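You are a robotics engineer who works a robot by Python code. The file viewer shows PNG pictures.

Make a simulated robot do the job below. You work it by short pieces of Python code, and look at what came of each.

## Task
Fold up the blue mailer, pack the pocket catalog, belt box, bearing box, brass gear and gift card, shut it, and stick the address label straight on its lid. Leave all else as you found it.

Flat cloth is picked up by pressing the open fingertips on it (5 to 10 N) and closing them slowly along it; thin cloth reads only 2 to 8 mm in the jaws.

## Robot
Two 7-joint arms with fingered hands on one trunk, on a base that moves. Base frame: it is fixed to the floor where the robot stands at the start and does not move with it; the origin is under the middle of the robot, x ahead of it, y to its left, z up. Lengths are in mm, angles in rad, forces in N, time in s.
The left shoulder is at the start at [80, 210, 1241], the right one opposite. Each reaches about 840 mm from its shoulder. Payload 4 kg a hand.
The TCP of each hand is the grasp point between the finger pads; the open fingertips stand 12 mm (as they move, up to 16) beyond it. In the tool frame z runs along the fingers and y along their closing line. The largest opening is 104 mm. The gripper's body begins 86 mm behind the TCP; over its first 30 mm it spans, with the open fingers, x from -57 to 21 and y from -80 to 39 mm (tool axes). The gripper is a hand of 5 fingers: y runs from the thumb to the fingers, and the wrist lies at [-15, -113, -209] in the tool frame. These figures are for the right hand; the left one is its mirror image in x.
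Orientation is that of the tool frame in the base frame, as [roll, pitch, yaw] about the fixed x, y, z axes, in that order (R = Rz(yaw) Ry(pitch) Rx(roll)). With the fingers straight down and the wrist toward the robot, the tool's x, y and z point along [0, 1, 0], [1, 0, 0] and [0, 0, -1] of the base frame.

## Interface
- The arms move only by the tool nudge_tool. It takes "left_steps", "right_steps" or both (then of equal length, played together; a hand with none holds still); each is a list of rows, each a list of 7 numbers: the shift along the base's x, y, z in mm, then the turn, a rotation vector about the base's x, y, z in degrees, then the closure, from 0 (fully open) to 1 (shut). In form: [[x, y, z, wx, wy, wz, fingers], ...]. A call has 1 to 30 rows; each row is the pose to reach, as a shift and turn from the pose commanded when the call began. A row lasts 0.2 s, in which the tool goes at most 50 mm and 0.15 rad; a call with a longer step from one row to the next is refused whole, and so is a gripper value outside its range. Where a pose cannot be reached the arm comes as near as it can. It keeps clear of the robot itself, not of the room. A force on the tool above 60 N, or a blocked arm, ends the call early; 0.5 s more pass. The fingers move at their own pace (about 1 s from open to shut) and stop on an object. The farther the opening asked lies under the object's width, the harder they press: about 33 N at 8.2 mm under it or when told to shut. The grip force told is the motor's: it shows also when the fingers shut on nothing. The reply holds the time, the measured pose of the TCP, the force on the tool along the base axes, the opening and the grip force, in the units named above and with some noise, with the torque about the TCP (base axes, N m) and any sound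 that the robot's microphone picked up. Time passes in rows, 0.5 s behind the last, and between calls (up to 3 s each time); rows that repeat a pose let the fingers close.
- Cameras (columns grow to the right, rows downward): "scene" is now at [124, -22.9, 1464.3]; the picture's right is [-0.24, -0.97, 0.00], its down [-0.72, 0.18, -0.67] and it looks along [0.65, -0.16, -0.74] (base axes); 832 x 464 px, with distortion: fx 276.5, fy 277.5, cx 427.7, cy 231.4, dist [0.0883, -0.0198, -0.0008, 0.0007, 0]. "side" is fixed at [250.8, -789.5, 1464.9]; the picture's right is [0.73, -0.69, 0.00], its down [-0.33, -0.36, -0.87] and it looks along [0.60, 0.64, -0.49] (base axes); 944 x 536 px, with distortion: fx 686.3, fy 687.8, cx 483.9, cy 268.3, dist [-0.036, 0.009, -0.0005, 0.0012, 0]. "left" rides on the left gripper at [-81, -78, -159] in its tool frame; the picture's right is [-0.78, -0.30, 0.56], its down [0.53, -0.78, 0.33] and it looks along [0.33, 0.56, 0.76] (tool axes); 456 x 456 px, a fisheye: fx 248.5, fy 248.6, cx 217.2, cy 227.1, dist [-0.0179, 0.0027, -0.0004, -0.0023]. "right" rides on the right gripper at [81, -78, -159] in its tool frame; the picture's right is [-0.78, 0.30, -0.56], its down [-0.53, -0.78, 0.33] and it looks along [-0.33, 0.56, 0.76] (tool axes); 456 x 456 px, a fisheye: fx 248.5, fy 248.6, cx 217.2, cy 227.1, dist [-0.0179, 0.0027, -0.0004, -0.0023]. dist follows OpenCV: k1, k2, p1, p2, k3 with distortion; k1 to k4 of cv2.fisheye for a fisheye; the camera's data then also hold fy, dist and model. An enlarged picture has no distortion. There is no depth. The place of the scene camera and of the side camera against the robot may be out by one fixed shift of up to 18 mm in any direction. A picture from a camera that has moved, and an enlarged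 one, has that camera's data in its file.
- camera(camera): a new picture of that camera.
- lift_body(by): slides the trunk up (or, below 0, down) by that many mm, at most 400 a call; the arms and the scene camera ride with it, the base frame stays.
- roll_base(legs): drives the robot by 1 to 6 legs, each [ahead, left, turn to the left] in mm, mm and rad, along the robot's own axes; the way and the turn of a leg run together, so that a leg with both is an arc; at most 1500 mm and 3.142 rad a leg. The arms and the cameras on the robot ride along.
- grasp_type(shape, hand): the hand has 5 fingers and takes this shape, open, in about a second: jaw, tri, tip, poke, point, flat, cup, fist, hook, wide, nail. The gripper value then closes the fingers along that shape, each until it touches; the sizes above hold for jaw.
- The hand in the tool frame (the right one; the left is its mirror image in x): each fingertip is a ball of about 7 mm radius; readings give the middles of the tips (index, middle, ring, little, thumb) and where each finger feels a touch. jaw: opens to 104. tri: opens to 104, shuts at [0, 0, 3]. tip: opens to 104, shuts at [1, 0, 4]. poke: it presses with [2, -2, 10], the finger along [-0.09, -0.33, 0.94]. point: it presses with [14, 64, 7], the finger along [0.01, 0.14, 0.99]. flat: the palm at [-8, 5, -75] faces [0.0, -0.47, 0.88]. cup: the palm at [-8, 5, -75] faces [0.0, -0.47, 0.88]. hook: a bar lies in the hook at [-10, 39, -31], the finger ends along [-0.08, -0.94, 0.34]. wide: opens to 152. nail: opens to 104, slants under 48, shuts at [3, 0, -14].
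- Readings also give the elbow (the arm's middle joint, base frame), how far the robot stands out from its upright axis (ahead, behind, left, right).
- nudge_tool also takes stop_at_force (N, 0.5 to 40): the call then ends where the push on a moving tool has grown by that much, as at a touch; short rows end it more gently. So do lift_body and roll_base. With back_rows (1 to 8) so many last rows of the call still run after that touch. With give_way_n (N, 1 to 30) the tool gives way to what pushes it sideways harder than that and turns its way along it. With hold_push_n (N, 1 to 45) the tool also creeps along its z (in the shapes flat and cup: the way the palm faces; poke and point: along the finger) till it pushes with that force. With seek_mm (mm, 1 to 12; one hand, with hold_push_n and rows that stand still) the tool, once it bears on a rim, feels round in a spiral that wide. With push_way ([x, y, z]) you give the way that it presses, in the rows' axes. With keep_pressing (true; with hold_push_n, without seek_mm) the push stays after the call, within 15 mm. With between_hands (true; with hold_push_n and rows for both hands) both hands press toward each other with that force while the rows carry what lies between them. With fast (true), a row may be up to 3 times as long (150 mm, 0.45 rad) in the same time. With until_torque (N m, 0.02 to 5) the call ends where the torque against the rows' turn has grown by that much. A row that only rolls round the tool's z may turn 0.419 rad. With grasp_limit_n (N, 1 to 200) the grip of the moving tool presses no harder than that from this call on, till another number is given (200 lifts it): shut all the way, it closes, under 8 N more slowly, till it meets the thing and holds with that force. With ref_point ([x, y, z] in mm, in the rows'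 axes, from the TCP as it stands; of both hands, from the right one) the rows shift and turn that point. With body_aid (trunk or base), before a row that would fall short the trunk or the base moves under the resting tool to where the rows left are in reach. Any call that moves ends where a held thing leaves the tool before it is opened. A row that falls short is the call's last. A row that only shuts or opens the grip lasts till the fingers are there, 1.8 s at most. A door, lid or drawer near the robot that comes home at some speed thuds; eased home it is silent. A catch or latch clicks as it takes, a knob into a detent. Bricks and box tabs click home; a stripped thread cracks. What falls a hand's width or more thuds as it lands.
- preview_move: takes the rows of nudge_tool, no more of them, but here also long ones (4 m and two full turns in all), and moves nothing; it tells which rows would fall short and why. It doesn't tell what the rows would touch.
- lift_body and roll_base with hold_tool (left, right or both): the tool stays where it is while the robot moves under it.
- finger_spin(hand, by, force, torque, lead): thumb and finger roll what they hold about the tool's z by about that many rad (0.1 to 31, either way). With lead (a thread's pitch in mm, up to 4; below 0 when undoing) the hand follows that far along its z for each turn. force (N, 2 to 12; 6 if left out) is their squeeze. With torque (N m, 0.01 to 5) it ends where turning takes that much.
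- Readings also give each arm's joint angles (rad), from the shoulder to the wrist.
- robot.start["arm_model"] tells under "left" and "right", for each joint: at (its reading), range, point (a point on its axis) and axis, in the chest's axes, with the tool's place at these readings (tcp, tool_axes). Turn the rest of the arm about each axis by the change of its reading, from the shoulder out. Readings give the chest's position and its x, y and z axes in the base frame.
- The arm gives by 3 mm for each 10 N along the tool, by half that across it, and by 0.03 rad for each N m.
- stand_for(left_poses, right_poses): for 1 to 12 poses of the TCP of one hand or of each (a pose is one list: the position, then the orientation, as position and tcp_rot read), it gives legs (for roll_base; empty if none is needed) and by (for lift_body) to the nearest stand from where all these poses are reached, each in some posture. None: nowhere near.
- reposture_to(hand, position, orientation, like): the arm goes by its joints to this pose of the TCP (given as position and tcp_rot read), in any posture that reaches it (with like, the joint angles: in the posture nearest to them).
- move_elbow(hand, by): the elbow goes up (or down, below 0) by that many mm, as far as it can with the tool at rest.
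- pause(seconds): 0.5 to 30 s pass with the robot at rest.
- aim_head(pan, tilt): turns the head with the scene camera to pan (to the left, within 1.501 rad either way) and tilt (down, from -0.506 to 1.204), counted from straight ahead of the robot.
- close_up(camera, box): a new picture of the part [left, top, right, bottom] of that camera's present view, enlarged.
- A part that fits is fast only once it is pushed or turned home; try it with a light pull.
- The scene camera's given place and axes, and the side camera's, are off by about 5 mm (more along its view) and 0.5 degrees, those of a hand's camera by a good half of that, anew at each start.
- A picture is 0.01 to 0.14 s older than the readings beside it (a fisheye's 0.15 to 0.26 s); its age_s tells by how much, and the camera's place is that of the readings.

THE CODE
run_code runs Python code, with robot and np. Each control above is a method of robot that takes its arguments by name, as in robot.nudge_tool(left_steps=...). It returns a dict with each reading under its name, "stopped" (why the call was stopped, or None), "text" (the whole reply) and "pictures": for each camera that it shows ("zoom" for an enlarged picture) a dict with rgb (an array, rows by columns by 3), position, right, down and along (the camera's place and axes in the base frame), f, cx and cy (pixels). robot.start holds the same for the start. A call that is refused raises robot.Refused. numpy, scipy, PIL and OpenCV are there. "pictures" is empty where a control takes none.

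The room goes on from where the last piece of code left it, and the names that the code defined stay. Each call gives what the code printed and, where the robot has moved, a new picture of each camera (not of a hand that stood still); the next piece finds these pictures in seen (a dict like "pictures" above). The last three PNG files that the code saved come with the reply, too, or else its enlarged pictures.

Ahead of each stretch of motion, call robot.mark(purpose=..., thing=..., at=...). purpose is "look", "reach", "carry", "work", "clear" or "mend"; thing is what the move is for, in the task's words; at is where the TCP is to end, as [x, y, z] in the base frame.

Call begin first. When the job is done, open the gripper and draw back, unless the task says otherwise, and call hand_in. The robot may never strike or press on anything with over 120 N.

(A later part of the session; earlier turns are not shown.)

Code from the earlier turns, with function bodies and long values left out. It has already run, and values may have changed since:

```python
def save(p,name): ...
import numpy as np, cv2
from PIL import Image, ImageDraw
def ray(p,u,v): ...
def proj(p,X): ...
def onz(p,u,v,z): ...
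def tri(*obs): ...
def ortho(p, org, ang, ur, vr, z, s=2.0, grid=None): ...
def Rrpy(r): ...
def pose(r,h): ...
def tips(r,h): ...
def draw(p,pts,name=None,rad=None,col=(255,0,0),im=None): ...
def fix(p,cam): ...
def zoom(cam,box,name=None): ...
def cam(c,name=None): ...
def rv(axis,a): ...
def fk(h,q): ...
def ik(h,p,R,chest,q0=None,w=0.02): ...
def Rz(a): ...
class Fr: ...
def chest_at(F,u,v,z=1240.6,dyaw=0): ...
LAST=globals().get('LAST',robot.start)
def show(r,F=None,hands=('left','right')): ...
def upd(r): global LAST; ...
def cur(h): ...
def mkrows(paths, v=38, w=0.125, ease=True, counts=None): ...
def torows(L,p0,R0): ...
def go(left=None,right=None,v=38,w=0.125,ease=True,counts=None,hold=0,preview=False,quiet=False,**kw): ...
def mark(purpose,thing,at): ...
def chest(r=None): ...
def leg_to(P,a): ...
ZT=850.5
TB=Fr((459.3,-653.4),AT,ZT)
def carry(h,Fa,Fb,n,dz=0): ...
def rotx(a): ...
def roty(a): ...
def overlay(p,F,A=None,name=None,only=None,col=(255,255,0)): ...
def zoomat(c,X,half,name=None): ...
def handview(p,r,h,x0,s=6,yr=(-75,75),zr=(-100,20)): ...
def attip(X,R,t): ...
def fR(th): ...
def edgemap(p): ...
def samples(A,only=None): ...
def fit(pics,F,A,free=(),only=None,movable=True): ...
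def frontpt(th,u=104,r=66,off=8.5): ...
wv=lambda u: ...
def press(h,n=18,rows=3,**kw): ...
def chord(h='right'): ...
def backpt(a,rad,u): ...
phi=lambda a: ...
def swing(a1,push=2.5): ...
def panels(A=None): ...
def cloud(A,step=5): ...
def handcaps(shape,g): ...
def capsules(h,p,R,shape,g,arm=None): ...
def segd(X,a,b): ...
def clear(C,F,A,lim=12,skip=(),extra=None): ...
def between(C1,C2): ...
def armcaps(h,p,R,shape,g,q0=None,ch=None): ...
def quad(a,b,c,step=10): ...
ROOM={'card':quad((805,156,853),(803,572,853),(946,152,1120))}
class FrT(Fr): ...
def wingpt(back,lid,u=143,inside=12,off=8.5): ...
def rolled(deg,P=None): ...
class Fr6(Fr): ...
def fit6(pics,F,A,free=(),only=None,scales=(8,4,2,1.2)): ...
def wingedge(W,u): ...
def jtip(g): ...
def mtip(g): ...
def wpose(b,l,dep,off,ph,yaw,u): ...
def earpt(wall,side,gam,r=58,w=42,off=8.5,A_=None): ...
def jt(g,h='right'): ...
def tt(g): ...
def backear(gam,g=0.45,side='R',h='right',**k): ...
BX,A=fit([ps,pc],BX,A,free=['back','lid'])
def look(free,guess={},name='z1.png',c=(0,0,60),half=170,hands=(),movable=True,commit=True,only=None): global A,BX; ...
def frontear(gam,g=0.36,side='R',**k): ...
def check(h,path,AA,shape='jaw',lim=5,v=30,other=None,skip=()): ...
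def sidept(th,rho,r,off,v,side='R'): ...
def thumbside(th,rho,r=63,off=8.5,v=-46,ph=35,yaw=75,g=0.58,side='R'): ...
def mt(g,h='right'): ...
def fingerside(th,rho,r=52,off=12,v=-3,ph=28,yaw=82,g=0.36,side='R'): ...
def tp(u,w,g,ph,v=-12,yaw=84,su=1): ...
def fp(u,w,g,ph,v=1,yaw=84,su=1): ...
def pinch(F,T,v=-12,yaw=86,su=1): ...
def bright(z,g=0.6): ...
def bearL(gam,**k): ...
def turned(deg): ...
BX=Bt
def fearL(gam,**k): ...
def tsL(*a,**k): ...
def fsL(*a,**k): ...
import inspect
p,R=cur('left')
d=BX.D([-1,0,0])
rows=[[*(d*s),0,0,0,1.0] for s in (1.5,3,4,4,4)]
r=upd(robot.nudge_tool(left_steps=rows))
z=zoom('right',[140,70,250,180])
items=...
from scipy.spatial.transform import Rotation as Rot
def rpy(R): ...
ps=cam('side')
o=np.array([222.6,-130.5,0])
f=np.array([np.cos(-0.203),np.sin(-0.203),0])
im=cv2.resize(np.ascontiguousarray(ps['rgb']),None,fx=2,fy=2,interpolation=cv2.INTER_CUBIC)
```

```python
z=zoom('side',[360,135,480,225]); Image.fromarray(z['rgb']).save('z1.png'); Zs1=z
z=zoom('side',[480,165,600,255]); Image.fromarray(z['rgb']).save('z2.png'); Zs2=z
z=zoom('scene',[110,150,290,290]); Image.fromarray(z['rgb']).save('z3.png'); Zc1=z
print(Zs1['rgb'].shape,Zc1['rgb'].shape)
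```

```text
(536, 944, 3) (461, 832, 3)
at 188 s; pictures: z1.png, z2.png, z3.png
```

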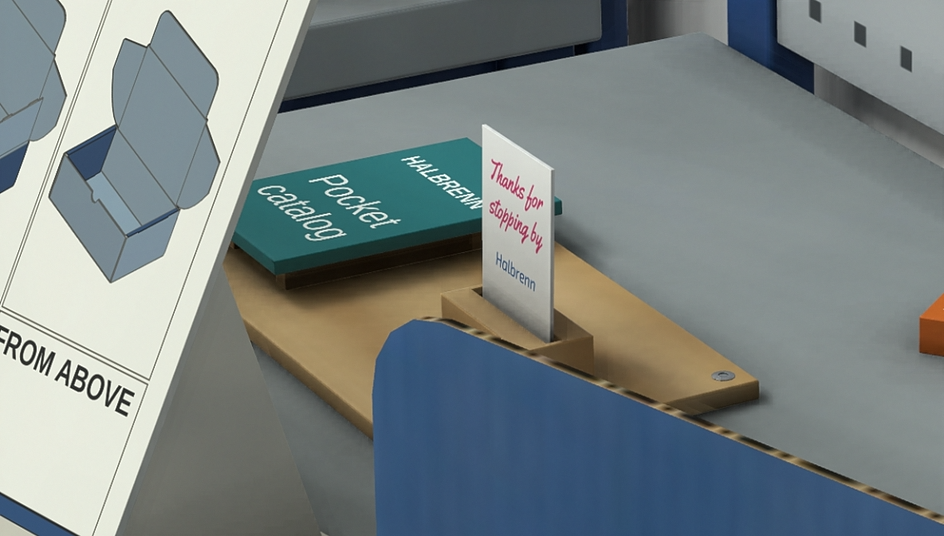

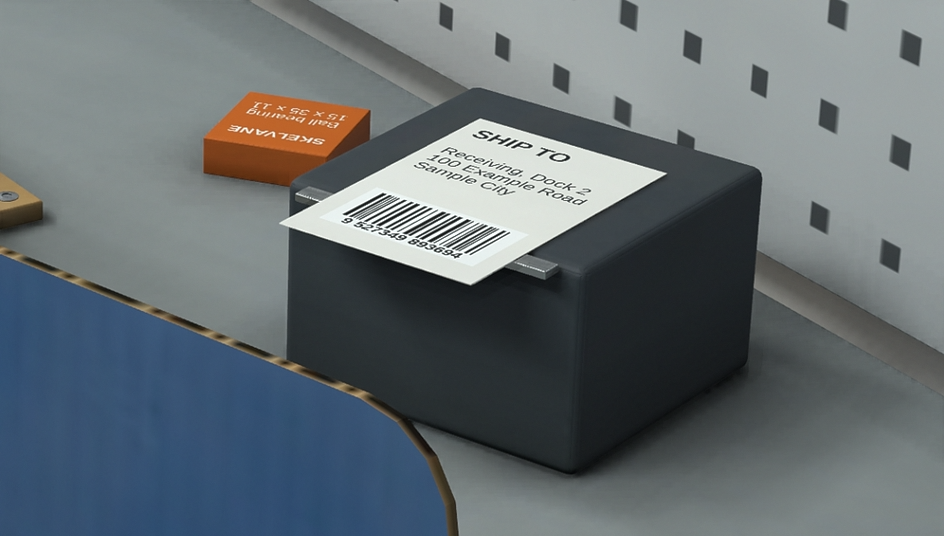

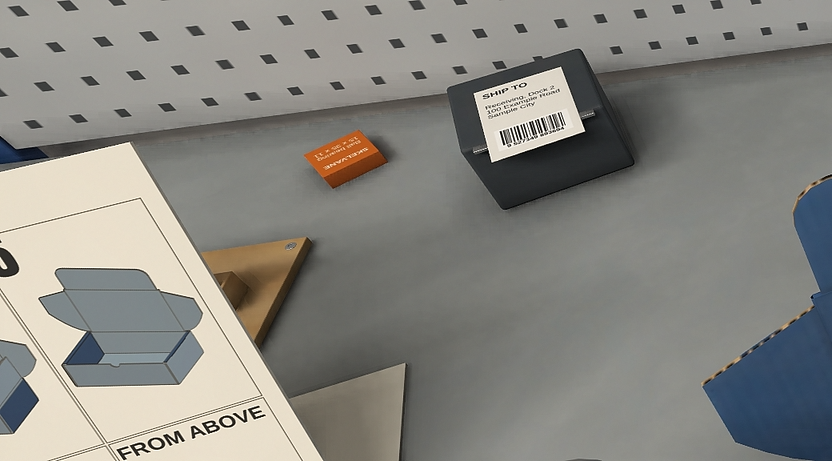

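```python
def T2(*a):
    out=tri(*a); X=out[0] if isinstance(out,tuple) else out
    return X
print(tri((Zs1,759,381),(Zc1,311,238)))
for nm,a,b in [('screw',(722,376),(291,246))]:
    X=T2((Zs1,*a),(Zc1,*b)); print(nm,X.round(1),TB.inv(X).round(1))
for nm,a,b in [('bear FL',(204,139),(304,155)),('bear FR',(326,154),(326,178)),('bear BR',(369,110),(378,149)),('bear BL',(249,92),(357,129)),
               ('lab FL',(280,222),(491,162)),('lab FR',(471,285),(585,131)),('lab BR',(667,173),(558,67)),('lab BL',(483,119),(473,93)),('bar L',(298,192),(473,152)),('bar R',(557,266),(595,113))]:
    X=T2((Zs2,*a),(Zc1,*b)); print(nm,X.round(1),TB.inv(X).round(1))
for w in (25,30,35,40):
    print(w,[TB.inv(onz(Zs1,*uv,ZT+w)).round().tolist() for uv in [(275,262),(562,201),(467,138),(234,233),(254,178)]])
print('board',[TB.inv(onz(Zs1,*uv,ZT+10)).round().tolist() for uv in [(759,381),(556,246),(244,318),(372,425),(692,405)]])
Image.fromarray(np.zeros((8,8,3),np.uint8)).save('z1.png')
```

```text
(array([1177.9,  236.2,  861.9]), [0.2, 0.2])
screw [1173.5  251.1  861.3] [-1030.1   516.8    10.8]
bear FL [1272.1  240.7  871. ] [-1039.9   615.5    20.5]
bear FR [1359.6  272.5  809.5] [-1088.6   694.8   -41. ]
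bear BR [1294.6  188.8  870.5] [-993.6  648.1   20. ]
bear BL [1221.1  168.3  920.8] [-958.6  580.2   70.3]
lab FL [1123.9   59.7  927.3] [-832.6  506.9   76.8]
lab FR [1133.   -16.3  927.5] [-760.   531.2   77. ]
lab BR [1248.5    1.2  926.5] [-800.5  640.8   76. ]
lab BL [1237.5   74.4  927.1] [-869.9  615.2   76.6]
bar L [1146.8   74.4  926.3] [-851.6  526.4   75.8]
bar R [1162.1  -25.4  926.2] [-757.   561.5   75.7]
25 [[-1186.0, 408.0, 25.0], [-1186.0, 533.0, 25.0], [-1271.0, 533.0, 25.0], [-1223.0, 407.0, 25.0], [-1274.0, 439.0, 25.0]]
30 [[-1175.0, 403.0, 30.0], [-1174.0, 527.0, 30.0], [-1258.0, 527.0, 30.0], [-1211.0, 402.0, 30.0], [-1262.0, 433.0, 30.0]]
35 [[-1163.0, 398.0, 35.0], [-1163.0, 521.0, 35.0], [-1246.0, 521.0, 35.0], [-1199.0, 397.0, 35.0], [-1249.0, 428.0, 35.0]]
40 [[-1151.0, 393.0, 40.0], [-1151.0, 515.0, 40.0], [-1234.0, 515.0, 40.0], [-1187.0, 392.0, 40.0], [-1237.0, 423.0, 40.0]]
board [[-1019.0, 526.0, 10.0], [-1178.0, 525.0, 10.0], [-1175.0, 388.0, 10.0], [-1058.0, 386.0, 10.0], [-1013.0, 494.0, 10.0]]
at 188 s; pictures: z1.png
```

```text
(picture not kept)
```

```python
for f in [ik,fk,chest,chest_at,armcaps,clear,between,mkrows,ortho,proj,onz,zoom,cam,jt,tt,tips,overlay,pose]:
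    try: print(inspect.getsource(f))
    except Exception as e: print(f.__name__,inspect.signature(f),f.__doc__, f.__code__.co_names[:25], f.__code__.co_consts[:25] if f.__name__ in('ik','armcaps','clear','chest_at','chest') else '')
print(ROOM)
print(robot.start['arm_model']['left'])
C,q=armcaps('left',*cur('left'),'jaw',1.0); print(type(C),C if not isinstance(C,dict) else {k:v for k,v in C.items()},q)
```

```text
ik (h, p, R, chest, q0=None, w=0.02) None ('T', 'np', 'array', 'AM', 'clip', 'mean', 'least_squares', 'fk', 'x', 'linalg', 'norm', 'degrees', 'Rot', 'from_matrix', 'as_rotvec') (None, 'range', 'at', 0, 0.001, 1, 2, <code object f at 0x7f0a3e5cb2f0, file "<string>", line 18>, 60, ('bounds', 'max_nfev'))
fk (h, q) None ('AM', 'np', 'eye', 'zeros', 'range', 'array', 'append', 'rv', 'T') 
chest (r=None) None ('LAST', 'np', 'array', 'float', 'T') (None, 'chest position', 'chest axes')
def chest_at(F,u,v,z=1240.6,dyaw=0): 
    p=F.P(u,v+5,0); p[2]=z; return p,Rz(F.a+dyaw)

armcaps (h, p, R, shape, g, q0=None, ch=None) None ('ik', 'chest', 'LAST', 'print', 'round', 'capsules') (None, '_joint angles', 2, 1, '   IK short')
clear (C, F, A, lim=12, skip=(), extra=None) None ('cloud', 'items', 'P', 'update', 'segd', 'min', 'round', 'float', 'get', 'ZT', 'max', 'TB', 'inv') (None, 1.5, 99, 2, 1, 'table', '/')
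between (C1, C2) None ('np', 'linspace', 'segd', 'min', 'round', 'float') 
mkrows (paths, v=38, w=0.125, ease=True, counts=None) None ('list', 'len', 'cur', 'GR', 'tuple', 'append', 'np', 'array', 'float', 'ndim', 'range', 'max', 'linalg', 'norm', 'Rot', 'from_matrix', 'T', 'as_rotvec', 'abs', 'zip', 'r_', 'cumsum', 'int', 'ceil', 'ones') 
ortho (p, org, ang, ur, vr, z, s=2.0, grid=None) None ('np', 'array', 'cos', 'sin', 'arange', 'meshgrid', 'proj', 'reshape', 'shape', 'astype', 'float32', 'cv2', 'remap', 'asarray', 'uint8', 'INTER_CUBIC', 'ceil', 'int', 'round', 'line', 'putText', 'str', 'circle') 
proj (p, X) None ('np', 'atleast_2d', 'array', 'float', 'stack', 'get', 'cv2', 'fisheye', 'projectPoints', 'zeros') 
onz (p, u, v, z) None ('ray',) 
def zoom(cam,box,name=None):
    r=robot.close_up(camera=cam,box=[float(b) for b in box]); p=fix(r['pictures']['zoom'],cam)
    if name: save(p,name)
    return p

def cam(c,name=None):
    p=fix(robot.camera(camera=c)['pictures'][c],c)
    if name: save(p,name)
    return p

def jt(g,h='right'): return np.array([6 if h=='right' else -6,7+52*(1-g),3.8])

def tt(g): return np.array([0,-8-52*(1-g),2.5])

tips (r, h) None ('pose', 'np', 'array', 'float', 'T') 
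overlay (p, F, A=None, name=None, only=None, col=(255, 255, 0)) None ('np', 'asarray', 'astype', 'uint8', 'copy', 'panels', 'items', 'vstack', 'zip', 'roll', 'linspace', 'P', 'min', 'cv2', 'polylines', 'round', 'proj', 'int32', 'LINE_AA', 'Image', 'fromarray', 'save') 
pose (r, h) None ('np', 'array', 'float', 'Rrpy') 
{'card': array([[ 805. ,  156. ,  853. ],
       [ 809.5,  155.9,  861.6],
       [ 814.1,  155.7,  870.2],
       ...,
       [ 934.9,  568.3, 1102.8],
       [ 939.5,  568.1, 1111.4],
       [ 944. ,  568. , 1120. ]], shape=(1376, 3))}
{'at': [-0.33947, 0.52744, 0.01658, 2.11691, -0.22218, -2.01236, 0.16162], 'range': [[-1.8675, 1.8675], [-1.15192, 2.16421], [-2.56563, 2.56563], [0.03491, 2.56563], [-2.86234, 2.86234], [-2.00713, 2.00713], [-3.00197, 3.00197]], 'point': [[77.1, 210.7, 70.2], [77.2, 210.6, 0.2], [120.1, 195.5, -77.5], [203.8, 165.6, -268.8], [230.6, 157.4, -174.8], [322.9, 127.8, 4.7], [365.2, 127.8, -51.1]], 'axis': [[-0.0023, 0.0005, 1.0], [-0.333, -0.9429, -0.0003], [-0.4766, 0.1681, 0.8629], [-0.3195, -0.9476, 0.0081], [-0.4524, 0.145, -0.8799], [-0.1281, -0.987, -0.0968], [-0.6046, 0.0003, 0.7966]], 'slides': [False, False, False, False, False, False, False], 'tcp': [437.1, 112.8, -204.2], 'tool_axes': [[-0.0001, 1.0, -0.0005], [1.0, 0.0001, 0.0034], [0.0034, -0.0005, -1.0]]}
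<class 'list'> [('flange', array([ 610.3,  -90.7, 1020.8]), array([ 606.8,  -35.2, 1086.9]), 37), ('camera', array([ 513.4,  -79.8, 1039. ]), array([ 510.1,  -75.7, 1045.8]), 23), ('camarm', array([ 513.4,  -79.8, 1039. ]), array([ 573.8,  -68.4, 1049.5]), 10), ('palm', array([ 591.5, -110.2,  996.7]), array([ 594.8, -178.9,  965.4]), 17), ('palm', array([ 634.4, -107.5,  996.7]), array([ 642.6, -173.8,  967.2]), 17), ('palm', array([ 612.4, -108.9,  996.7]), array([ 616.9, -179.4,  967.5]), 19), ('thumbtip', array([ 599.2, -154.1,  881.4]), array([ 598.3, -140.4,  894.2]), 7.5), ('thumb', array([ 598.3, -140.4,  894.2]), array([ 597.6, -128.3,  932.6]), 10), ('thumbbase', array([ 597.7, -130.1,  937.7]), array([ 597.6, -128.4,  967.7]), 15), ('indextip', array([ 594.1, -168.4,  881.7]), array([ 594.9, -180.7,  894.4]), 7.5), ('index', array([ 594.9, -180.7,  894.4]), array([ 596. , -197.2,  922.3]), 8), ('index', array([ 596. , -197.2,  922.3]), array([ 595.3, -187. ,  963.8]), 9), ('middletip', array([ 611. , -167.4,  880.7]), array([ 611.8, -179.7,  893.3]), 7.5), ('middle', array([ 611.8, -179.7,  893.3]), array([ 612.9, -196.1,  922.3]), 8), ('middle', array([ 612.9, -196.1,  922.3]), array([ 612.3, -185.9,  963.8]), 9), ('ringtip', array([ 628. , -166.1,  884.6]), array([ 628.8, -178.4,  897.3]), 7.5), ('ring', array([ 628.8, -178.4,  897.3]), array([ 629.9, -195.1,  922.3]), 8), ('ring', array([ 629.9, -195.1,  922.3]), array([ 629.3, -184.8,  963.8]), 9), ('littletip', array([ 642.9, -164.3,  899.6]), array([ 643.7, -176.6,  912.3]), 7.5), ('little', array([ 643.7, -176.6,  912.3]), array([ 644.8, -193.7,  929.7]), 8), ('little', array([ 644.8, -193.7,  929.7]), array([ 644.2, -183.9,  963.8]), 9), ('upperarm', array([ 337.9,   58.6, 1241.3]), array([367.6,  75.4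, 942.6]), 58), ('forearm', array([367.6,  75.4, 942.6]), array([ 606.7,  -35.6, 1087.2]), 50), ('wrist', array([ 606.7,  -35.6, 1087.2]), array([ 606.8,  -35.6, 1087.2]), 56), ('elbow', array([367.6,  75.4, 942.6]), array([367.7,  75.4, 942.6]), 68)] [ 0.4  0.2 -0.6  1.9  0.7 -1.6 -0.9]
at 188 s; pictures: none, as the robot has not moved
```

```python
CARD=ROOM['card']
def segdist(P,a,b):
    d=b-a; t=np.clip((P-a)@d/max(d@d,1e-9),0,1); return np.linalg.norm(P-a-t[:,None]*d,axis=1)
def wrist(h,p,R): return p+R@np.array([-15 if h=='right' else 15,-113,-209.])
def shoulder(h,ch): return ch[0]+ch[1]@np.array([77,210 if h=='left' else -210,0.])
def elbow(h,S,W,sw):
    d=W-S; L=np.linalg.norm(d); 
    if L>599: return None
    d=d/L; dn=np.array([0,0,-1.])-d*(-d[2]); dn/=np.linalg.norm(dn); out=np.cross(d,dn)*(1 if h=='left' else -1)
    r=np.sqrt(300**2-(L/2)**2); return S+d*L/2+r*(np.cos(np.radians(sw))*dn+np.sin(np.radians(sw))*out)
def cardclear(h,p,R,ch,sws=(0,45,90)):
    S=shoulder(h,ch); W=wrist(h,p,R); L=np.linalg.norm(W-S); o=[]
    for sw in sws:
        E=elbow(h,S,W,sw)
        if E is None: return round(L),None
        o.append(round(min(segdist(CARD,S,E).min()-58,segdist(CARD,E,W).min()-50,np.linalg.norm(CARD-E,axis=1).min()-68,np.linalg.norm(CARD-W,axis=1).min()-56)))
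    return round(L),o
ch=chest_at(TB,-1000,-170); print(TB.inv(elbow('left',shoulder('left',ch),TB.P(-1210,200,300),90)),TB.inv(shoulder('left',ch)))
def Rtb(yaw,pit,roll=0): return TB.R(yaw,pit,roll)
print(TB.R(-90,15,0).round(2),TB.R(-90,0,0).round(2))
for nm,X,Rs in [('cat',TB.P(-1216,455,26),[(-90,0),(-90,10),(-90,20),(0,0),(0,15)])]:
  for yaw,pit in Rs:
    for bu in (-1120,-1050,-980):
        print(nm,yaw,pit,bu,[(z,cardclear('left',X,TB.R(yaw,pit,0),chest_at(TB,bu,-170,z))) for z in (1240,1340,1400,1460)])
```

```text
[-1469.3    56.    345. ] [-1210.    -88.    390.1]
[[ 1.  -0.2 -0.1]
 [-0.2 -0.9 -0.2]
 [ 0.   0.3 -1. ]] [[ 1.  -0.2  0. ]
 [-0.2 -1.   0. ]
 [ 0.   0.  -1. ]]
cat -90 0 -1120 [(1240, (579, [-14, 31, 53])), (1340, (613, None)), (1400, (641, None)), (1460, (672, None))]
cat -90 0 -1050 [(1240, (583, [-44, -3, 20])), (1340, (617, None)), (1400, (644, None)), (1460, (676, None))]
cat -90 0 -980 [(1240, (595, [-45, -41, -20])), (1340, (629, None)), (1400, (655, None)), (1460, (686, None))]
cat -90 10 -1120 [(1240, (586, [-2, 40, 59])), (1340, (624, None)), (1400, (653, None)), (1460, (686, None))]
cat -90 10 -1050 [(1240, (595, [-26, -3, 11])), (1340, (632, None)), (1400, (660, None)), (1460, (693, None))]
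cat -90 10 -980 [(1240, (611, None)), (1340, (647, None)), (1400, (675, None)), (1460, (707, None))]
cat -90 20 -1120 [(1240, (598, [10, 26, 33])), (1340, (639, None)), (1400, (670, None)), (1460, (705, None))]
cat -90 20 -1050 [(1240, (610, None)), (1340, (650, None)), (1400, (680, None)), (1460, (714, None))]
cat -90 20 -980 [(1240, (629, None)), (1340, (668, None)), (1400, (698, None)), (1460, (731, None))]
cat 0 0 -1120 [(1240, (468, [-47, -6, 4])), (1340, (509, [-46, -30, -1])), (1400, (542, [-45, -44, -1])), (1460, (579, [-35, -22, 1]))]
cat 0 0 -1050 [(1240, (458, [-45, -25, -12])), (1340, (501, [-47, -45, -14])), (1400, (534, [-46, -46, -8])), (1460, (571, [-42, -29, -3]))]
cat 0 0 -980 [(1240, (459, [-47, -48, -33])), (1340, (501, [-46, -46, -25])), (1400, (534, [-46, -45, -16])), (1460, (572, [-41, -32, -9]))]
cat 0 15 -1120 [(1240, (436, [-46, -18, -10])), (1340, (488, [-47, -38, -25])), (1400, (526, [-48, -49, -39])), (1460, (568, [-46, -46, -46]))]
cat 0 15 -1050 [(1240, (426, [-46, -35, -23])), (1340, (479, [-48, -45, -37])), (1400, (518, [-46, -47, -46])), (1460, (560, [-46, -46, -47]))]
cat 0 15 -980 [(1240, (427, [-47, -48, -40])), (1340, (480, [-48, -46, -45])), (1400, (519, [-47, -48, -46])), (1460, (561, [-47, -46, -48]))]
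at 188 s; pictures: none, as the robot has not moved
```

```python
ps=cam('side')
z=zoom('side',[200,380,340,490]); Image.fromarray(z['rgb']).save('z1.png'); Zl=z
z=zoom('side',[110,0,480,230]); Image.fromarray(z['rgb']).save('z2.png'); Zn=z
for nm,uv,zz in [('leg',(269,470),0),('leg',(280,467),0),('leg2',(249,432),0),('bench corner',(187,193),ZT)]:
    print(nm,TB.inv(onz(ps,*uv,zz)).round())
pl=cam('left'); 
b=ortho(pl,np.array([222.6,-130.5]),-0.203,(-400,400),(-400,400),200,s=1.0,grid=100); 
Image.fromarray(b if isinstance(b,np.ndarray) else np.array(b)).save('z3.png')
```

```text
leg [-1358.    47.  -850.]
leg [-1353.    78.  -850.]
leg2 [-1546.    40.  -850.]
bench corner [-1411.     4.     0.]
at 188 s; pictures: z1.png, z2.png, z3.png
```

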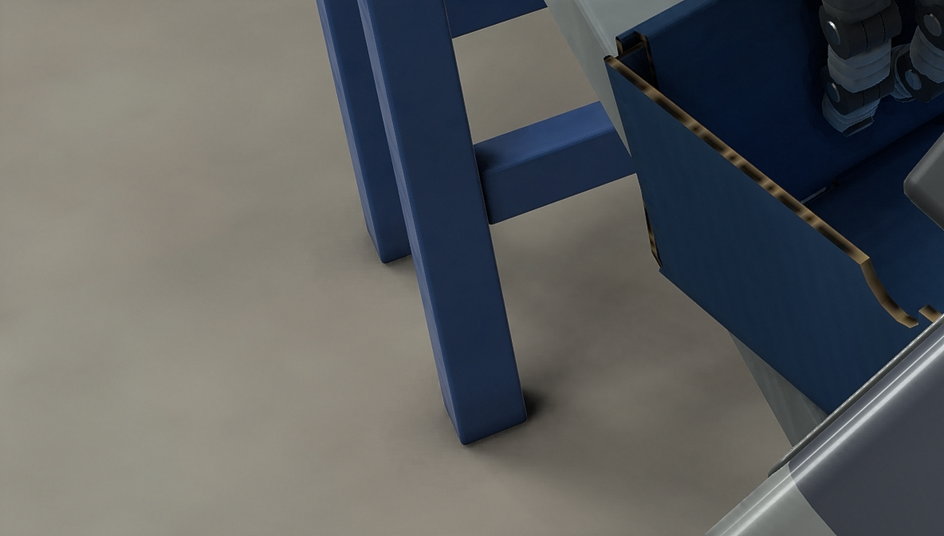

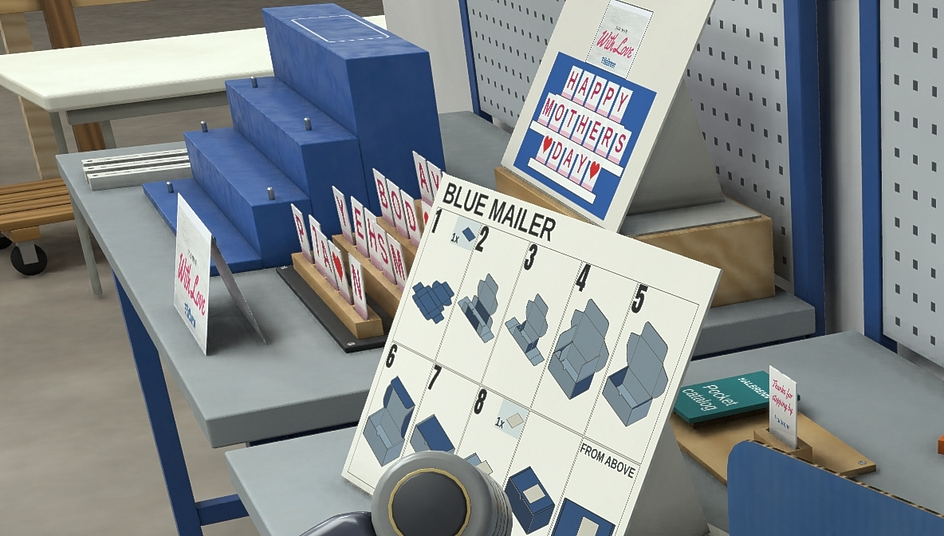

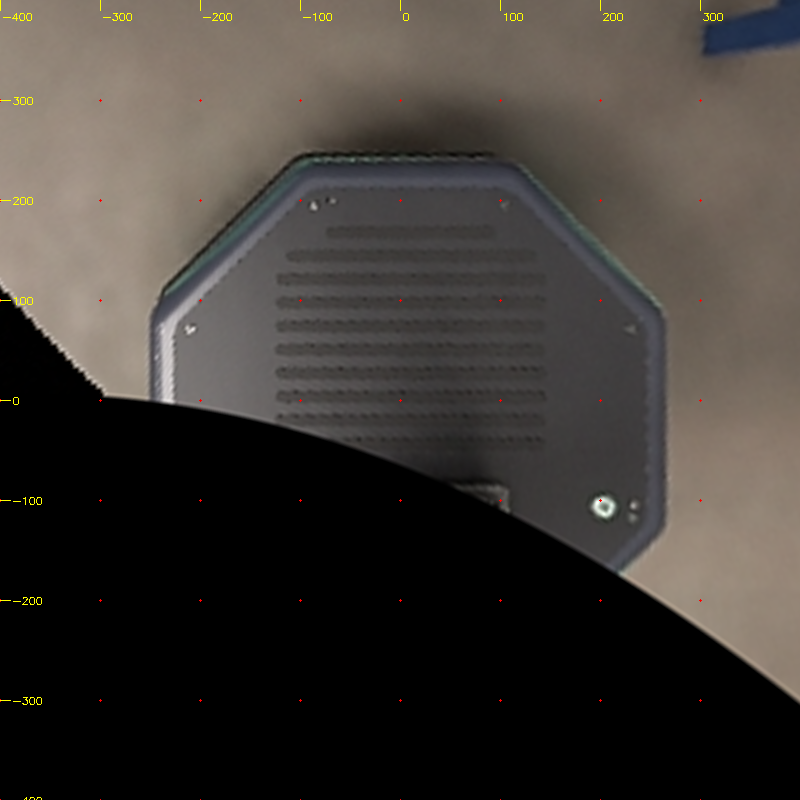

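```python
def tiltR(yaw,about_u=0,about_v=0):
    # tool yawed, then leaned: about_u>0 -> fingers swing ahead (+v); about_v>0 -> fingers swing left (-u)
    U=TB.D([1,0,0]); V=TB.D([0,1,0])
    return Rot.from_rotvec(np.radians(about_v)*V).as_matrix()@Rot.from_rotvec(np.radians(about_u)*U).as_matrix()@TB.R(yaw,0,0)
print(TB.inv(TB.P(0,0,0)+100*tiltR(0,20,0)[:,2]).round(),TB.inv(TB.P(0,0,0)+100*tiltR(0,0,20)[:,2]).round())
def basev(dy): 
    a=abs(np.radians(dy)); return -(max(145*np.cos(a)+85*np.sin(a),145)+25)
def chs(bu,dy,z): return chest_at(TB,bu,basev(dy),z,np.radians(dy))
def search(h,X,Rs,bus,dys,zs,sws=(20,50,80),top=12,Lmax=585):
    out=[]
    for key,R in Rs.items():
        for bu in bus:
            for dy in dys:
                for z in zs:
                    L,o=cardclear(h,X,R,chs(bu,dy,z),sws)
                    if o and L<Lmax: out.append((o[1]+0.5*o[0],key,bu,dy,z,L,o))
    out.sort(key=lambda t:-t[0])
    for t in out[:top]: print(t[1:])
Rs={(y,a):tiltR(y,a) for y in (-90,) for a in (-10,0,10,20)}
print('catalog L'); search('left',TB.P(-1216,455,26),Rs,(-1130,-1090,-1050),(0,-10,-20,-30),(1180,1240,1300,1360))
Rs={(y,a):tiltR(y,a) for y in (-15,0,15) for a in (-5,0)}
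print('catalog L wide'); search('left',TB.P(-1216,465,26),Rs,(-1130,-1090,-1050),(0,-10,-20,-30),(1180,1240,1300,1360,1420),top=5)
Rs={(y,a,b):tiltR(y,a,b) for y in (0,) for a in (-30,-15,0,15) for b in (-30,0,30)}
for h in ('left','right'):
    print('gift',h); search(h,TB.P(-1095,462,85),Rs,range(-1130,-600,60),(-20,0,20,35),(1240,1300,1360,1420,1460),top=8)
Rs={(y,a,b):tiltR(y,a,b) for y in (20,) for a in (0,15,30) for b in (0,15)}
for h in ('left','right'):
    print('bearing',h); search(h,TB.P(-1020,635,10),Rs,range(-1130,-500,60),(-30,-15,0,15,30),(1180,1240,1300,1360),top=8)
```

```text
[ -0.  34. -94.] [-34.  -0. -94.]
catalog L
((-90, 20), -1130, -10, 1180, 474, [43, 78, 83])
((-90, 20), -1130, 0, 1180, 496, [44, 74, 80])
((-90, 10), -1130, -10, 1180, 508, [31, 80, 88])
((-90, 20), -1130, -20, 1180, 451, [34, 78, 84])
((-90, 10), -1130, -20, 1180, 485, [25, 82, 91])
((-90, 10), -1130, 0, 1180, 530, [33, 73, 81])
((-90, 20), -1130, -30, 1180, 430, [20, 76, 82])
((-90, 20), -1130, -10, 1240, 490, [32, 66, 76])
((-90, 10), -1130, -10, 1240, 522, [30, 65, 80])
((-90, 20), -1130, -20, 1240, 469, [28, 66, 78])
((-90, 20), -1130, 0, 1240, 512, [33, 63, 73])
((-90, 10), -1130, -30, 1180, 463, [12, 73, 90])
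catalog L wide
((-15, -5), -1130, -20, 1180, 430, [9, 41, 44])
((-15, -5), -1130, -10, 1180, 456, [9, 38, 41])
((-15, -5), -1130, -30, 1180, 404, [-1, 40, 43])
((-15, 0), -1130, -20, 1180, 414, [7, 35, 37])
((-15, 0), -1130, -10, 1180, 440, [7, 33, 35])
gift left
((0, -30, 0), -1070, -20, 1420, 581, [48, 65, 90])
((0, -30, 0), -1010, -20, 1420, 571, [35, 56, 86])
((0, -15, 0), -1130, -20, 1460, 569, [36, 54, 75])
((0, -30, 0), -830, -20, 1420, 577, [38, 52, 75])
((0, -30, 0), -950, -20, 1420, 567, [31, 51, 81])
((0, -30, 0), -890, -20, 1420, 569, [31, 49, 77])
((0, -15, 0), -950, 0, 1460, 578, [35, 46, 61])
((0, -15, 0), -1070, 0, 1420, 581, [31, 44, 60])
gift right
((0, -30, 0), -1070, 35, 1460, 570, [45, 61, 86])
((0, -30, 0), -1130, 35, 1460, 558, [37, 55, 83])
((0, -30, 0), -1130, 20, 1420, 579, [39, 52, 73])
((0, -30, 0), -1010, 35, 1420, 569, [31, 49, 77])
((0, -30, -30), -1130, 35, 1420, 580, [32, 48, 74])
((0, -15, 0), -950, 35, 1460, 567, [28, 42, 60])
((0, -15, -30), -1070, 35, 1460, 578, [26, 40, 58])
((0, -15, 0), -1070, 20, 1460, 565, [25, 38, 56])
bearing left
((20, 30, 0), -590, -15, 1180, 570, [-45, -44, -45])
((20, 30, 0), -950, -30, 1300, 558, [-44, -45, -48])
((20, 30, 15), -650, -15, 1180, 545, [-46, -44, -45])
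((20, 30, 15), -590, 0, 1180, 584, [-44, -45, -45])
((20, 15, 15), -890, -30, 1300, 569, [-47, -44, -46])
((20, 30, 0), -830, -15, 1300, 580, [-47, -44, -45])
((20, 30, 0), -830, 0, 1240, 582, [-45, -45, -46])
((20, 30, 0), -770, -15, 1180, 526, [-45, -45, -47])
bearing right
((20, 15, 15), -830, 30, 1180, 577, [23, 42, 49])
((20, 15, 15), -890, 30, 1180, 555, [12, 41, 51])
((20, 30, 15), -830, 30, 1180, 562, [15, 38, 46])
((20, 30, 15), -890, 30, 1180, 538, [4, 35, 46])
((20, 15, 15), -950, 30, 1180, 539, [-7, 31, 44])
((20, 15, 15), -890, 30, 1240, 575, [-1, 21, 30])
((20, 30, 15), -950, 30, 1180, 520, [-15, 24, 38])
((20, 0, 15), -950, 30, 1180, 576, [-14, 19, 31])
at 188 s; pictures: none, as the robot has not moved
```

```python
bc=[TB.inv(onz(Zs2,*uv,ZT+20)) for uv in [(204,139),(326,154),(369,110),(249,92)]]; print(np.round(bc))
bc2=[TB.inv(onz(Zc1,*uv,ZT+20)) for uv in [(304,155),(326,178),(378,149),(357,129)]]; print(np.round(bc2))
def lidcloud(ub,vb):
    P=[]
    for u in np.arange(-180,181,12):
        top=300 if abs(u)<=106 else (223-(abs(u)-110)*24/70 if abs(u)>110 else 229)
        for w in np.arange(top,100,-20): P.append(TB.P(ub+u,vb+83,w))
    return np.array(P)
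def allclear(h,p,R,ch,cl,sws):
    S=shoulder(h,ch); W=wrist(h,p,R); L=np.linalg.norm(W-S); o=[]
    for sw in sws:
        E=elbow(h,S,W,sw)
        if E is None: return round(L),None
        o.append(round(min(segdist(cl,S,E).min()-58,segdist(cl,E,W).min()-50,np.linalg.norm(cl-E,axis=1).min()-68,np.linalg.norm(cl-W,axis=1).min()-56)))
    return round(L),o
def search2(h,X,Rs,bus,dys,zs,cl,sws=(0,20,45),top=4,Lmax=585):
    out=[]
    for key,R in Rs.items():
        for bu in bus:
            for dy in dys:
                for z in zs:
                    ch=chs(bu,dy,z)
                    if np.linalg.norm(wrist(h,X,R)-shoulder(h,ch))>Lmax: continue
                    L,o=allclear(h,X,R,ch,cl,sws)
                    if o: out.append((min(o[1],80)+0.5*min(min(o[0],o[2]),80)-0.3*abs(dy)-0.05*abs(z-1240),key,bu,dy,z,L,o))
    out.sort(key=lambda t:-t[0])
    for t in out[:top]: print('   ',t[1:])
for ub,vb in [(-380,130),(-450,130),(-520,130),(-450,180),(-520,180)]:
    cl=np.vstack([CARD[::2],lidcloud(ub,vb)]); print('BOX',ub,vb)
    Rs={(y,a,b):tiltR(y,a,b) for y in (-20,20,70) for a in (0,15,30) for b in (0,15,30) if a+b<=45}
    for h in ('left','right'):
        print(' bearing',h); search2(h,TB.P(-1020,635,10),Rs,range(-950,-400,50),(-30,-15,0,15,30),(1180,1240),cl,top=2)
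    Rs={(y,a,0):tiltR(y,a,0) for y in (0,) for a in (0,10,20)}
    for h in ('left','right'):
        print(' gear',h); search2(h,TB.P(-372,607,8),Rs,range(-750,-280,40),(-30,-15,0,15,30),(1180,1240),cl,top=2)
    print(' belt'); search2('right',TB.P(-167,569,8),Rs,range(-500,-280,40),(-15,0,15,30),(1180,1240),cl,top=2)
```

```text
[[-1019.   596.    20.]
 [ -983.   627.    20.]
 [-1010.   665.    20.]
 [-1049.   636.    20.]]
[[-1052.   638.    20.]
 [-1021.   597.    20.]
 [ -986.   631.    20.]
 [-1015.   669.    20.]]
BOX -380 130
 bearing left
    ((70, 30, 15), -550, -30, 1180, 570, [27, 3, -24])
    ((70, 30, 15), -600, -30, 1240, 580, [5, -14, -35])
 bearing right
    ((20, 15, 30), -800, 30, 1180, 583, [36, 51, 66])
    ((70, 30, 15), -850, 30, 1180, 580, [32, 52, 70])
 gear left
    ((0, 0, 0), -470, -30, 1240, 584, [-46, -32, -7])
    ((0, 10, 0), -310, 0, 1180, 579, [-41, -40, -42])
 gear right
    ((0, 20, 0), -470, 0, 1240, 572, [-43, -40, -43])
    ((0, 20, 0), -670, 0, 1240, 573, [-41, -41, -44])
 belt
    ((0, 0, 0), -300, 0, 1240, 574, [28, 51, 78])
    ((0, 0, 0), -300, 0, 1180, 559, [25, 54, 84])
BOX -450 130
 bearing left
    ((70, 30, 15), -550, -30, 1180, 570, [27, 3, -24])
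    ((70, 30, 15), -600, -30, 1240, 580, [5, -14, -35])
 bearing right
    ((70, 30, 15), -850, 30, 1180, 580, [32, 52, 39])
    ((20, 15, 30), -800, 30, 1180, 583, [36, 43, 23])
 gear left
    ((0, 10, 0), -310, 0, 1180, 579, [-42, -41, -43])
    ((0, 20, 0), -310, -30, 1180, 479, [-29, -34, -42])
 gear right
    ((0, 10, 0), -310, 15, 1180, 578, [-28, -5, 18])
    ((0, 20, 0), -310, 15, 1180, 559, [-33, -6, 24])
 belt
    ((0, 0, 0), -300, 0, 1240, 574, [95, 118, 142])
    ((0, 10, 0), -300, 0, 1240, 549, [92, 118, 141])
BOX -520 130
 bearing left
    ((70, 30, 15), -550, -30, 1180, 570, [9, 3, -24])
    ((70, 30, 15), -600, -30, 1240, 580, [5, -14, -35])
 bearing right
    ((20, 15, 30), -900, 30, 1240, 575, [-3, 17, -10])
    ((70, 30, 0), -900, 30, 1180, 568, [-10, 16, 3])
 gear left
    ((0, 10, 0), -310, 0, 1180, 579, [-43, -41, -43])
    ((0, 20, 0), -310, 0, 1180, 559, [-40, -43, -42])
 gear right
    ((0, 10, 0), -310, 15, 1180, 578, [36, 57, 78])
    ((0, 10, 0), -310, 30, 1180, 530, [26, 64, 100])
 belt
    ((0, 0, 0), -420, 0, 1240, 574, [99, 128, 162])
    ((0, 0, 0), -380, 0, 1240, 571, [120, 150, 182])
BOX -450 180
 bearing left
    ((70, 30, 15), -550, -30, 1180, 570, [27, 3, -24])
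    ((70, 30, 15), -600, -30, 1240, 580, [5, -14, -35])
 bearing right
    ((70, 30, 15), -850, 30, 1180, 580, [32, 52, 35])
    ((20, 15, 30), -800, 30, 1180, 583, [36, 50, 25])
 gear left
    ((0, 20, 0), -310, 0, 1240, 579, [-41, -41, -45])
    ((0, 10, 0), -310, 0, 1180, 579, [-41, -41, -46])
 gear right
    ((0, 0, 0), -430, 15, 1240, 584, [-31, -21, -3])
    ((0, 0, 0), -310, 30, 1240, 571, [-33, -17, 15])
 belt
    ((0, 0, 0), -300, 0, 1240, 574, [90, 108, 126])
    ((0, 10, 0), -300, 0, 1240, 549, [87, 105, 121])
BOX -520 180
 bearing left
    ((70, 30, 15), -550, -30, 1180, 570, [27, 3, -24])
    ((70, 30, 15), -600, -30, 1240, 580, [5, -14, -35])
 bearing right
    ((20, 15, 30), -900, 30, 1240, 575, [-3, 18, 2])
    ((20, 15, 30), -900, 30, 1180, 551, [-1, 25, -18])
 gear left
    ((0, 20, 0), -310, 0, 1240, 579, [-40, -42, -44])
    ((0, 10, 0), -310, 0, 1180, 579, [-41, -40, -45])
 gear right
    ((0, 0, 0), -310, 30, 1240, 571, [17, 40, 67])
    ((0, 0, 0), -310, 30, 1180, 556, [15, 43, 72])
 belt
    ((0, 0, 0), -460, 0, 1240, 579, [103, 123, 144])
    ((0, 0, 0), -420, 0, 1240, 574, [118, 138, 160])
at 188 s; pictures: none, as the robot has not moved
```

```python
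def lidcloud(ub,vb,hd=0):
    F=Fr(TB.P(ub,vb,0)[:2],TB.a+np.radians(hd),ZT); P=[]
    for u in np.arange(-180,181,12):
        top=300 if abs(u)<=106 else (223-(abs(u)-110)*24/70 if abs(u)>110 else 229)
        for w in np.arange(top,100,-20): P.append(F.P(u,83,w))
    return np.array(P)
for ub,vb,hd in [(-470,130,15),(-490,130,15),(-490,125,5),(-450,135,22)]:
    cl=np.vstack([CARD[::2],lidcloud(ub,vb,hd)]); print('BOX',ub,vb,hd)
    Rs={(y,a,b):tiltR(y,a,b) for y in (40,) for a in (0,10,20,30) for b in (0,10,20,30) if a+b<=45}
    print(' bearing'); search2('right',TB.P(-1017,632,10),Rs,range(-950,-700,25),(20,30,40),(1180,1240),cl,top=3)
    Rs={(y,a,0):tiltR(y,a,0) for y in (0,) for a in (0,10)}
    print(' gear'); search2('right',TB.P(-372,607,8),Rs,range(-400,-290,25),(15,20,30),(1180,1240),cl,top=3)
def RBF():
    x,y,a=LAST['robot x, y, heading']; return Fr(np.array([x,y]),a,ZT)
RB=RBF()
for X,ypr in [((230,260,140),(45,20,0)),((230,260,140),(70,30,0)),((280,260,140),(45,10,0)),((200,280,140),(70,40,0)),((300,270,140),(20,10,0))]:
    o=ik('right',RB.P(*X),RB.R(*ypr),chest(),np.array(LAST['right_joint angles'])); print(X,ypr,[np.round(x,2) for x in o])
```

```text
BOX -470 130 15
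 bearing
    ((40, 10, 30), -850, 40, 1240, 582, [32, 47, 40])
    ((40, 10, 20), -825, 40, 1240, 582, [30, 46, 44])
    ((40, 10, 30), -875, 40, 1240, 578, [19, 43, 45])
 gear
    ((0, 0, 0), -300, 30, 1240, 575, [4, 27, 54])
    ((0, 0, 0), -300, 30, 1180, 560, [0, 29, 58])
    ((0, 10, 0), -300, 20, 1240, 584, [1, 17, 36])
BOX -490 130 15
 bearing
    ((40, 10, 30), -875, 40, 1240, 578, [19, 38, 30])
    ((40, 10, 20), -825, 40, 1240, 582, [30, 31, 32])
    ((40, 10, 20), -850, 40, 1240, 576, [20, 35, 32])
 gear
    ((0, 0, 0), -300, 30, 1240, 575, [22, 44, 70])
    ((0, 0, 0), -300, 30, 1180, 560, [19, 47, 75])
    ((0, 10, 0), -300, 20, 1180, 566, [16, 38, 60])
BOX -490 125 5
 bearing
    ((40, 10, 30), -875, 40, 1240, 578, [19, 38, 22])
    ((40, 10, 20), -850, 40, 1240, 576, [20, 37, 26])
    ((40, 10, 20), -825, 40, 1240, 582, [30, 31, 26])
 gear
    ((0, 10, 0), -300, 20, 1180, 566, [13, 38, 65])
    ((0, 10, 0), -300, 20, 1240, 584, [15, 34, 55])
    ((0, 10, 0), -300, 15, 1180, 582, [15, 34, 54])
BOX -450 135 22
 bearing
    ((40, 10, 30), -850, 40, 1240, 582, [32, 53, 60])
    ((40, 10, 20), -825, 40, 1240, 582, [30, 48, 62])
    ((40, 10, 30), -875, 30, 1180, 582, [27, 48, 36])
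 gear
    ((0, 0, 0), -300, 30, 1240, 575, [-6, 14, 40])
    ((0, 0, 0), -300, 30, 1180, 560, [-11, 16, 42])
    ((0, 10, 0), -300, 20, 1240, 584, [-11, 3, 20])
(230, 260, 140) (45, 20, 0) [array([-0.4, -0.6,  1.2,  2.4,  1.6, -1.6, -1. ]), np.float64(0.01), np.float64(0.0), array([[ 252.9, -352.6, 1311.5],
       [ 253.1, -352.7, 1241.5],
       [ 205. , -361.5, 1165.9],
       [  84.3, -364.4,  992.9],
       [ 151.3, -404.4, 1052.3],
       [ 290.3, -518.7, 1148.3],
       [ 339.4, -486.5, 1110.2]])]
(230, 260, 140) (70, 30, 0) [array([-0.9, -0.7,  1.5,  2. ,  1.9, -1.6, -1.3]), np.float64(0.01), np.float64(0.0), array([[ 252.9, -352.6, 1311.5],
       [ 253.1, -352.7, 1241.5],
       [ 205.7, -389.9, 1174.6],
       [  81.8, -462.1, 1020. ],
       [ 165.8, -493.1, 1059.8],
       [ 337.3, -588.8, 1115. ],
       [ 371.1, -534. , 1087.6]])]
(280, 260, 140) (45, 10, 0) [array([-0.8, -0.8,  1.6,  2.3,  1.6, -1.6, -0.9]), np.float64(0.01), np.float64(0.0), array([[ 252.9, -352.6, 1311.5],
       [ 253.1, -352.7, 1241.5],
       [ 201.3, -385.8, 1175.8],
       [  69.8, -446.2, 1022.3],
       [ 146.5, -468.6, 1079.2],
       [ 305.4, -551.1, 1176.8],
       [ 348.1, -523.1, 1129.1]])]
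(200, 280, 140) (70, 40, 0) [array([-0.8, -0.6,  1.4,  2. ,  1.9, -1.6, -1.4]), np.float64(0.01), np.float64(0.0), array([[ 252.9, -352.6, 1311.5],
       [ 253.1, -352.7, 1241.5],
       [ 211.6, -382.4, 1167.3],
       [ 100.6, -437.8,  996.7],
       [ 183.4, -475.2, 1033.6],
       [ 353.2, -579.2, 1077.8],
       [ 389. , -521.2, 1062.1]])]
(300, 270, 140) (20, 10, 0) [array([-0.5, -0.6,  1.4,  2.4,  1.3, -1.6, -0.6]), np.float64(0.02), np.float64(0.0), array([[ 252.9, -352.6, 1311.5],
       [ 253.1, -352.7, 1241.5],
       [ 205.4, -366.4, 1166.4],
       [  86.7, -380.2,  992.6],
       [ 150.2, -412.7, 1059.8],
       [ 282.2, -515.2, 1176.8],
       [ 332.9, -507.8, 1129.1]])]
at 188 s; pictures: none, as the robot has not moved
```

```python
Fb=Fr(TB.P(-485,132,0)[:2],TB.a+np.radians(14),ZT)
cl_=carry('left',BX,Fb,2,dz=0.5)
pl,Rl=cur('left'); pr,Rr=cur('right')
park=RB.P(240,270,160); Rpark=RB.R(45,20,0)
Lp=[(pl,Rl,1.0),(pl,Rl,1.0),(cl_[1][0],cl_[1][1],1.0),(cl_[2][0],cl_[2][1],1.0)]
Rp=[(pr+[0,0,30],Rr,0.28),(pr+[0,0,115],Rr,0.28),((pr+[0,0,160]+park)/2,RB.R(62,10,0),0.3),(park,Rpark,0.3)]
check('right',Rp,A,lim=8)
mark('carry','blue mailer',cl_[2][0])
r=go(left=Lp,right=Rp,counts=[2,3,4,4],hold=1)
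look([],c=(-70,50,80),half=220,commit=False) if False else None
BX=Fb; look(['front','back','lid'],c=(0,30,100),half=220); print(TB.inv(BX.P(0,0,0)).round(1),np.degrees(BX.a-TB.a))
```

```text
IK short right 10 2
   IK short right 21 3
end q [1.87, 0.24, -0.94, 2.31, 1.41, -2.01, -0.77]
t 191.8 stopped: None
  left tcp [-194.1   51.8   35.3] F [-0.3  0.4  0.4] T [-0.04, -0.05, -0.05] gap 9.0 grip 33.2 q [0.47, 0.3, -0.39, 1.72, 0.82, -1.76, -1.13]
  right tcp [ 113.6 -155.7  154.1] F [0.1 0.5 0.4] T [-0.01, -0.01, 0.0] gap 73.5 grip 0.0 q [1.81, 0.16, -1.01, 2.32, 1.29, -2.02, -0.85]
   | left_touch: [[-6.1, 9.2, 4.3], [10.3, 7.2, 1.8], [27.1, 7.3, -2.5], -, [-1.0, -1.3, 0.3]]
   | right hand out of reach, approached as far as the arm can: row 13 (row 13: joint 1, 6 at its end (1 is at the shoulder); short by 25.0 mm and 0.087 rad)
   | left joints allow a turn about the tool's z of: [2.793, -2.443]
   | right joints allow a turn about the tool's z of: [0.0, -3.491]
shift [5.1 2.1] turn 6.19 {'front': np.float64(89.0), 'back': np.float64(80.1), 'lid': np.float64(6.8)} inliers 0.35
[-480.5  135.2    0. ] 20.189845474733406
at 192 s; pictures: scene, right, left, side, z1.png
```

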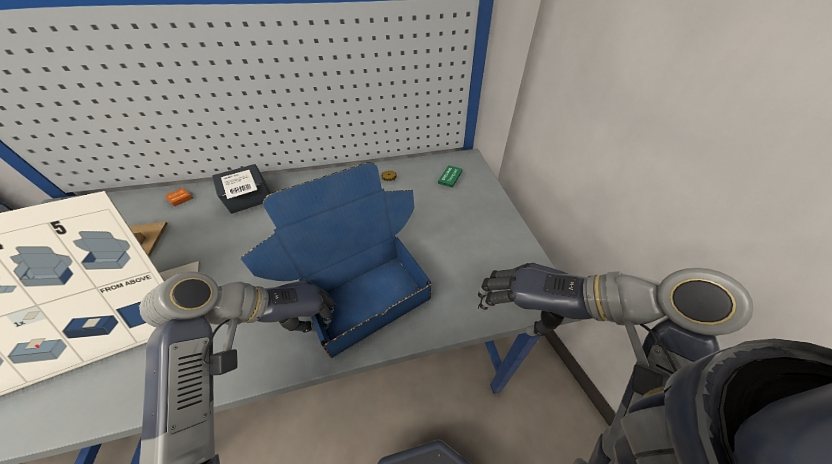

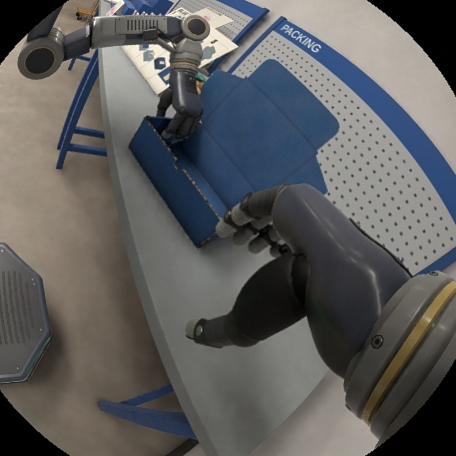

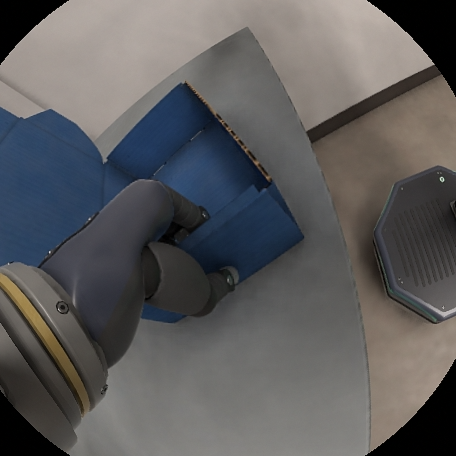

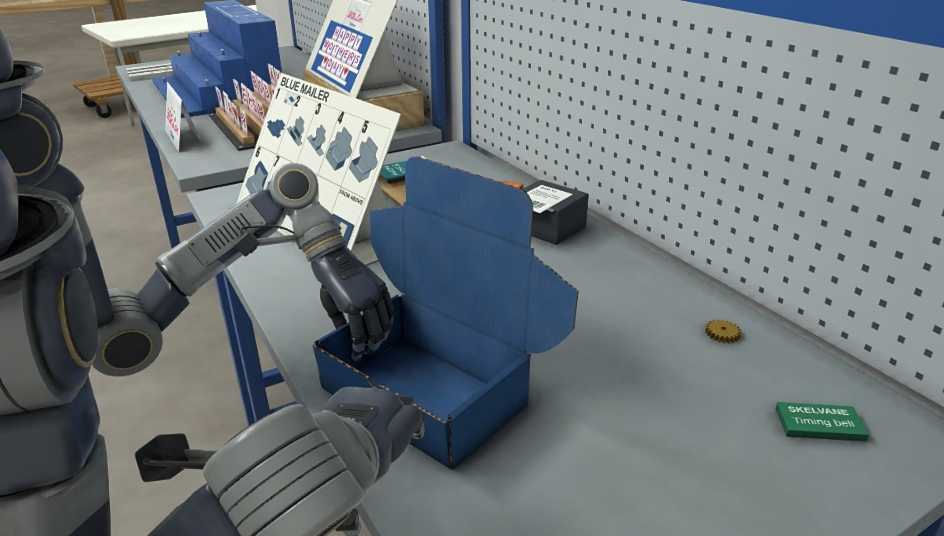

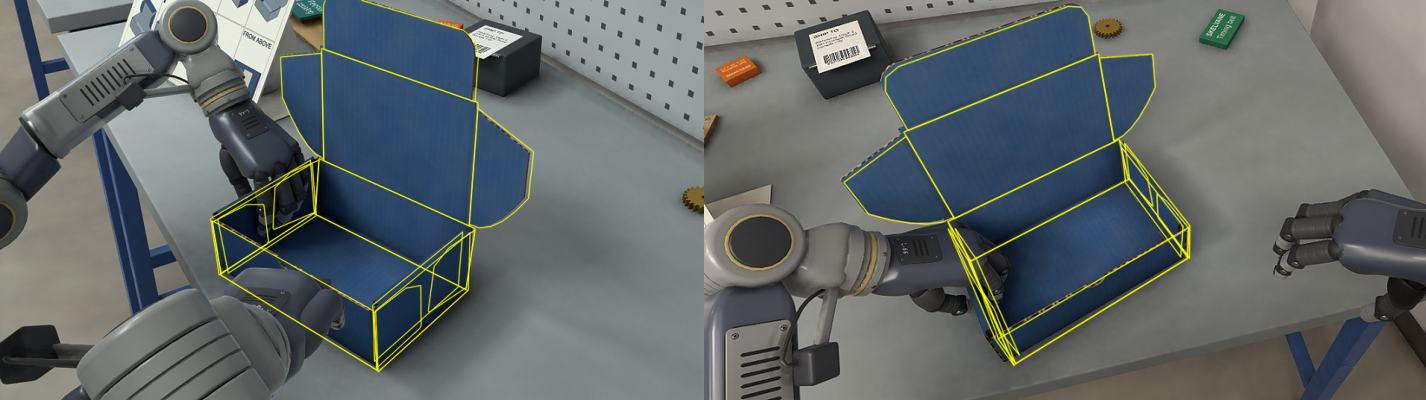

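```python
from scipy.optimize import least_squares
print([np.shape(x) for x in fk('left',np.zeros(7))], LAST['right_elbow'], RB.inv(np.array(LAST['right_elbow'])).round())
o=fk('left',np.array(LAST['left_joint angles'])); print(o)
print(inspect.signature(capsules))
```

```text
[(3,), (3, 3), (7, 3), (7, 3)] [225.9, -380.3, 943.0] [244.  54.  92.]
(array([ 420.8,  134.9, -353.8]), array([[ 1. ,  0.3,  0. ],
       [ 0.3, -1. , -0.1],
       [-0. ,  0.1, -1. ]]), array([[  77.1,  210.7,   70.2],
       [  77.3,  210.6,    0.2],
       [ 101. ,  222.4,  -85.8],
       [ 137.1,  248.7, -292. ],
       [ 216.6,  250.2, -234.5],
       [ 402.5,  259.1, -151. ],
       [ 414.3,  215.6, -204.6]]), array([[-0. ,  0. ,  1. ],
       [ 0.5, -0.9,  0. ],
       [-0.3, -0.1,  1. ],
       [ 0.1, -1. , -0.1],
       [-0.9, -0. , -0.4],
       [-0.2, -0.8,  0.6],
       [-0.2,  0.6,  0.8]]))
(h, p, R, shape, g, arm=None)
at 192 s; pictures: none, as the robot has not moved
```

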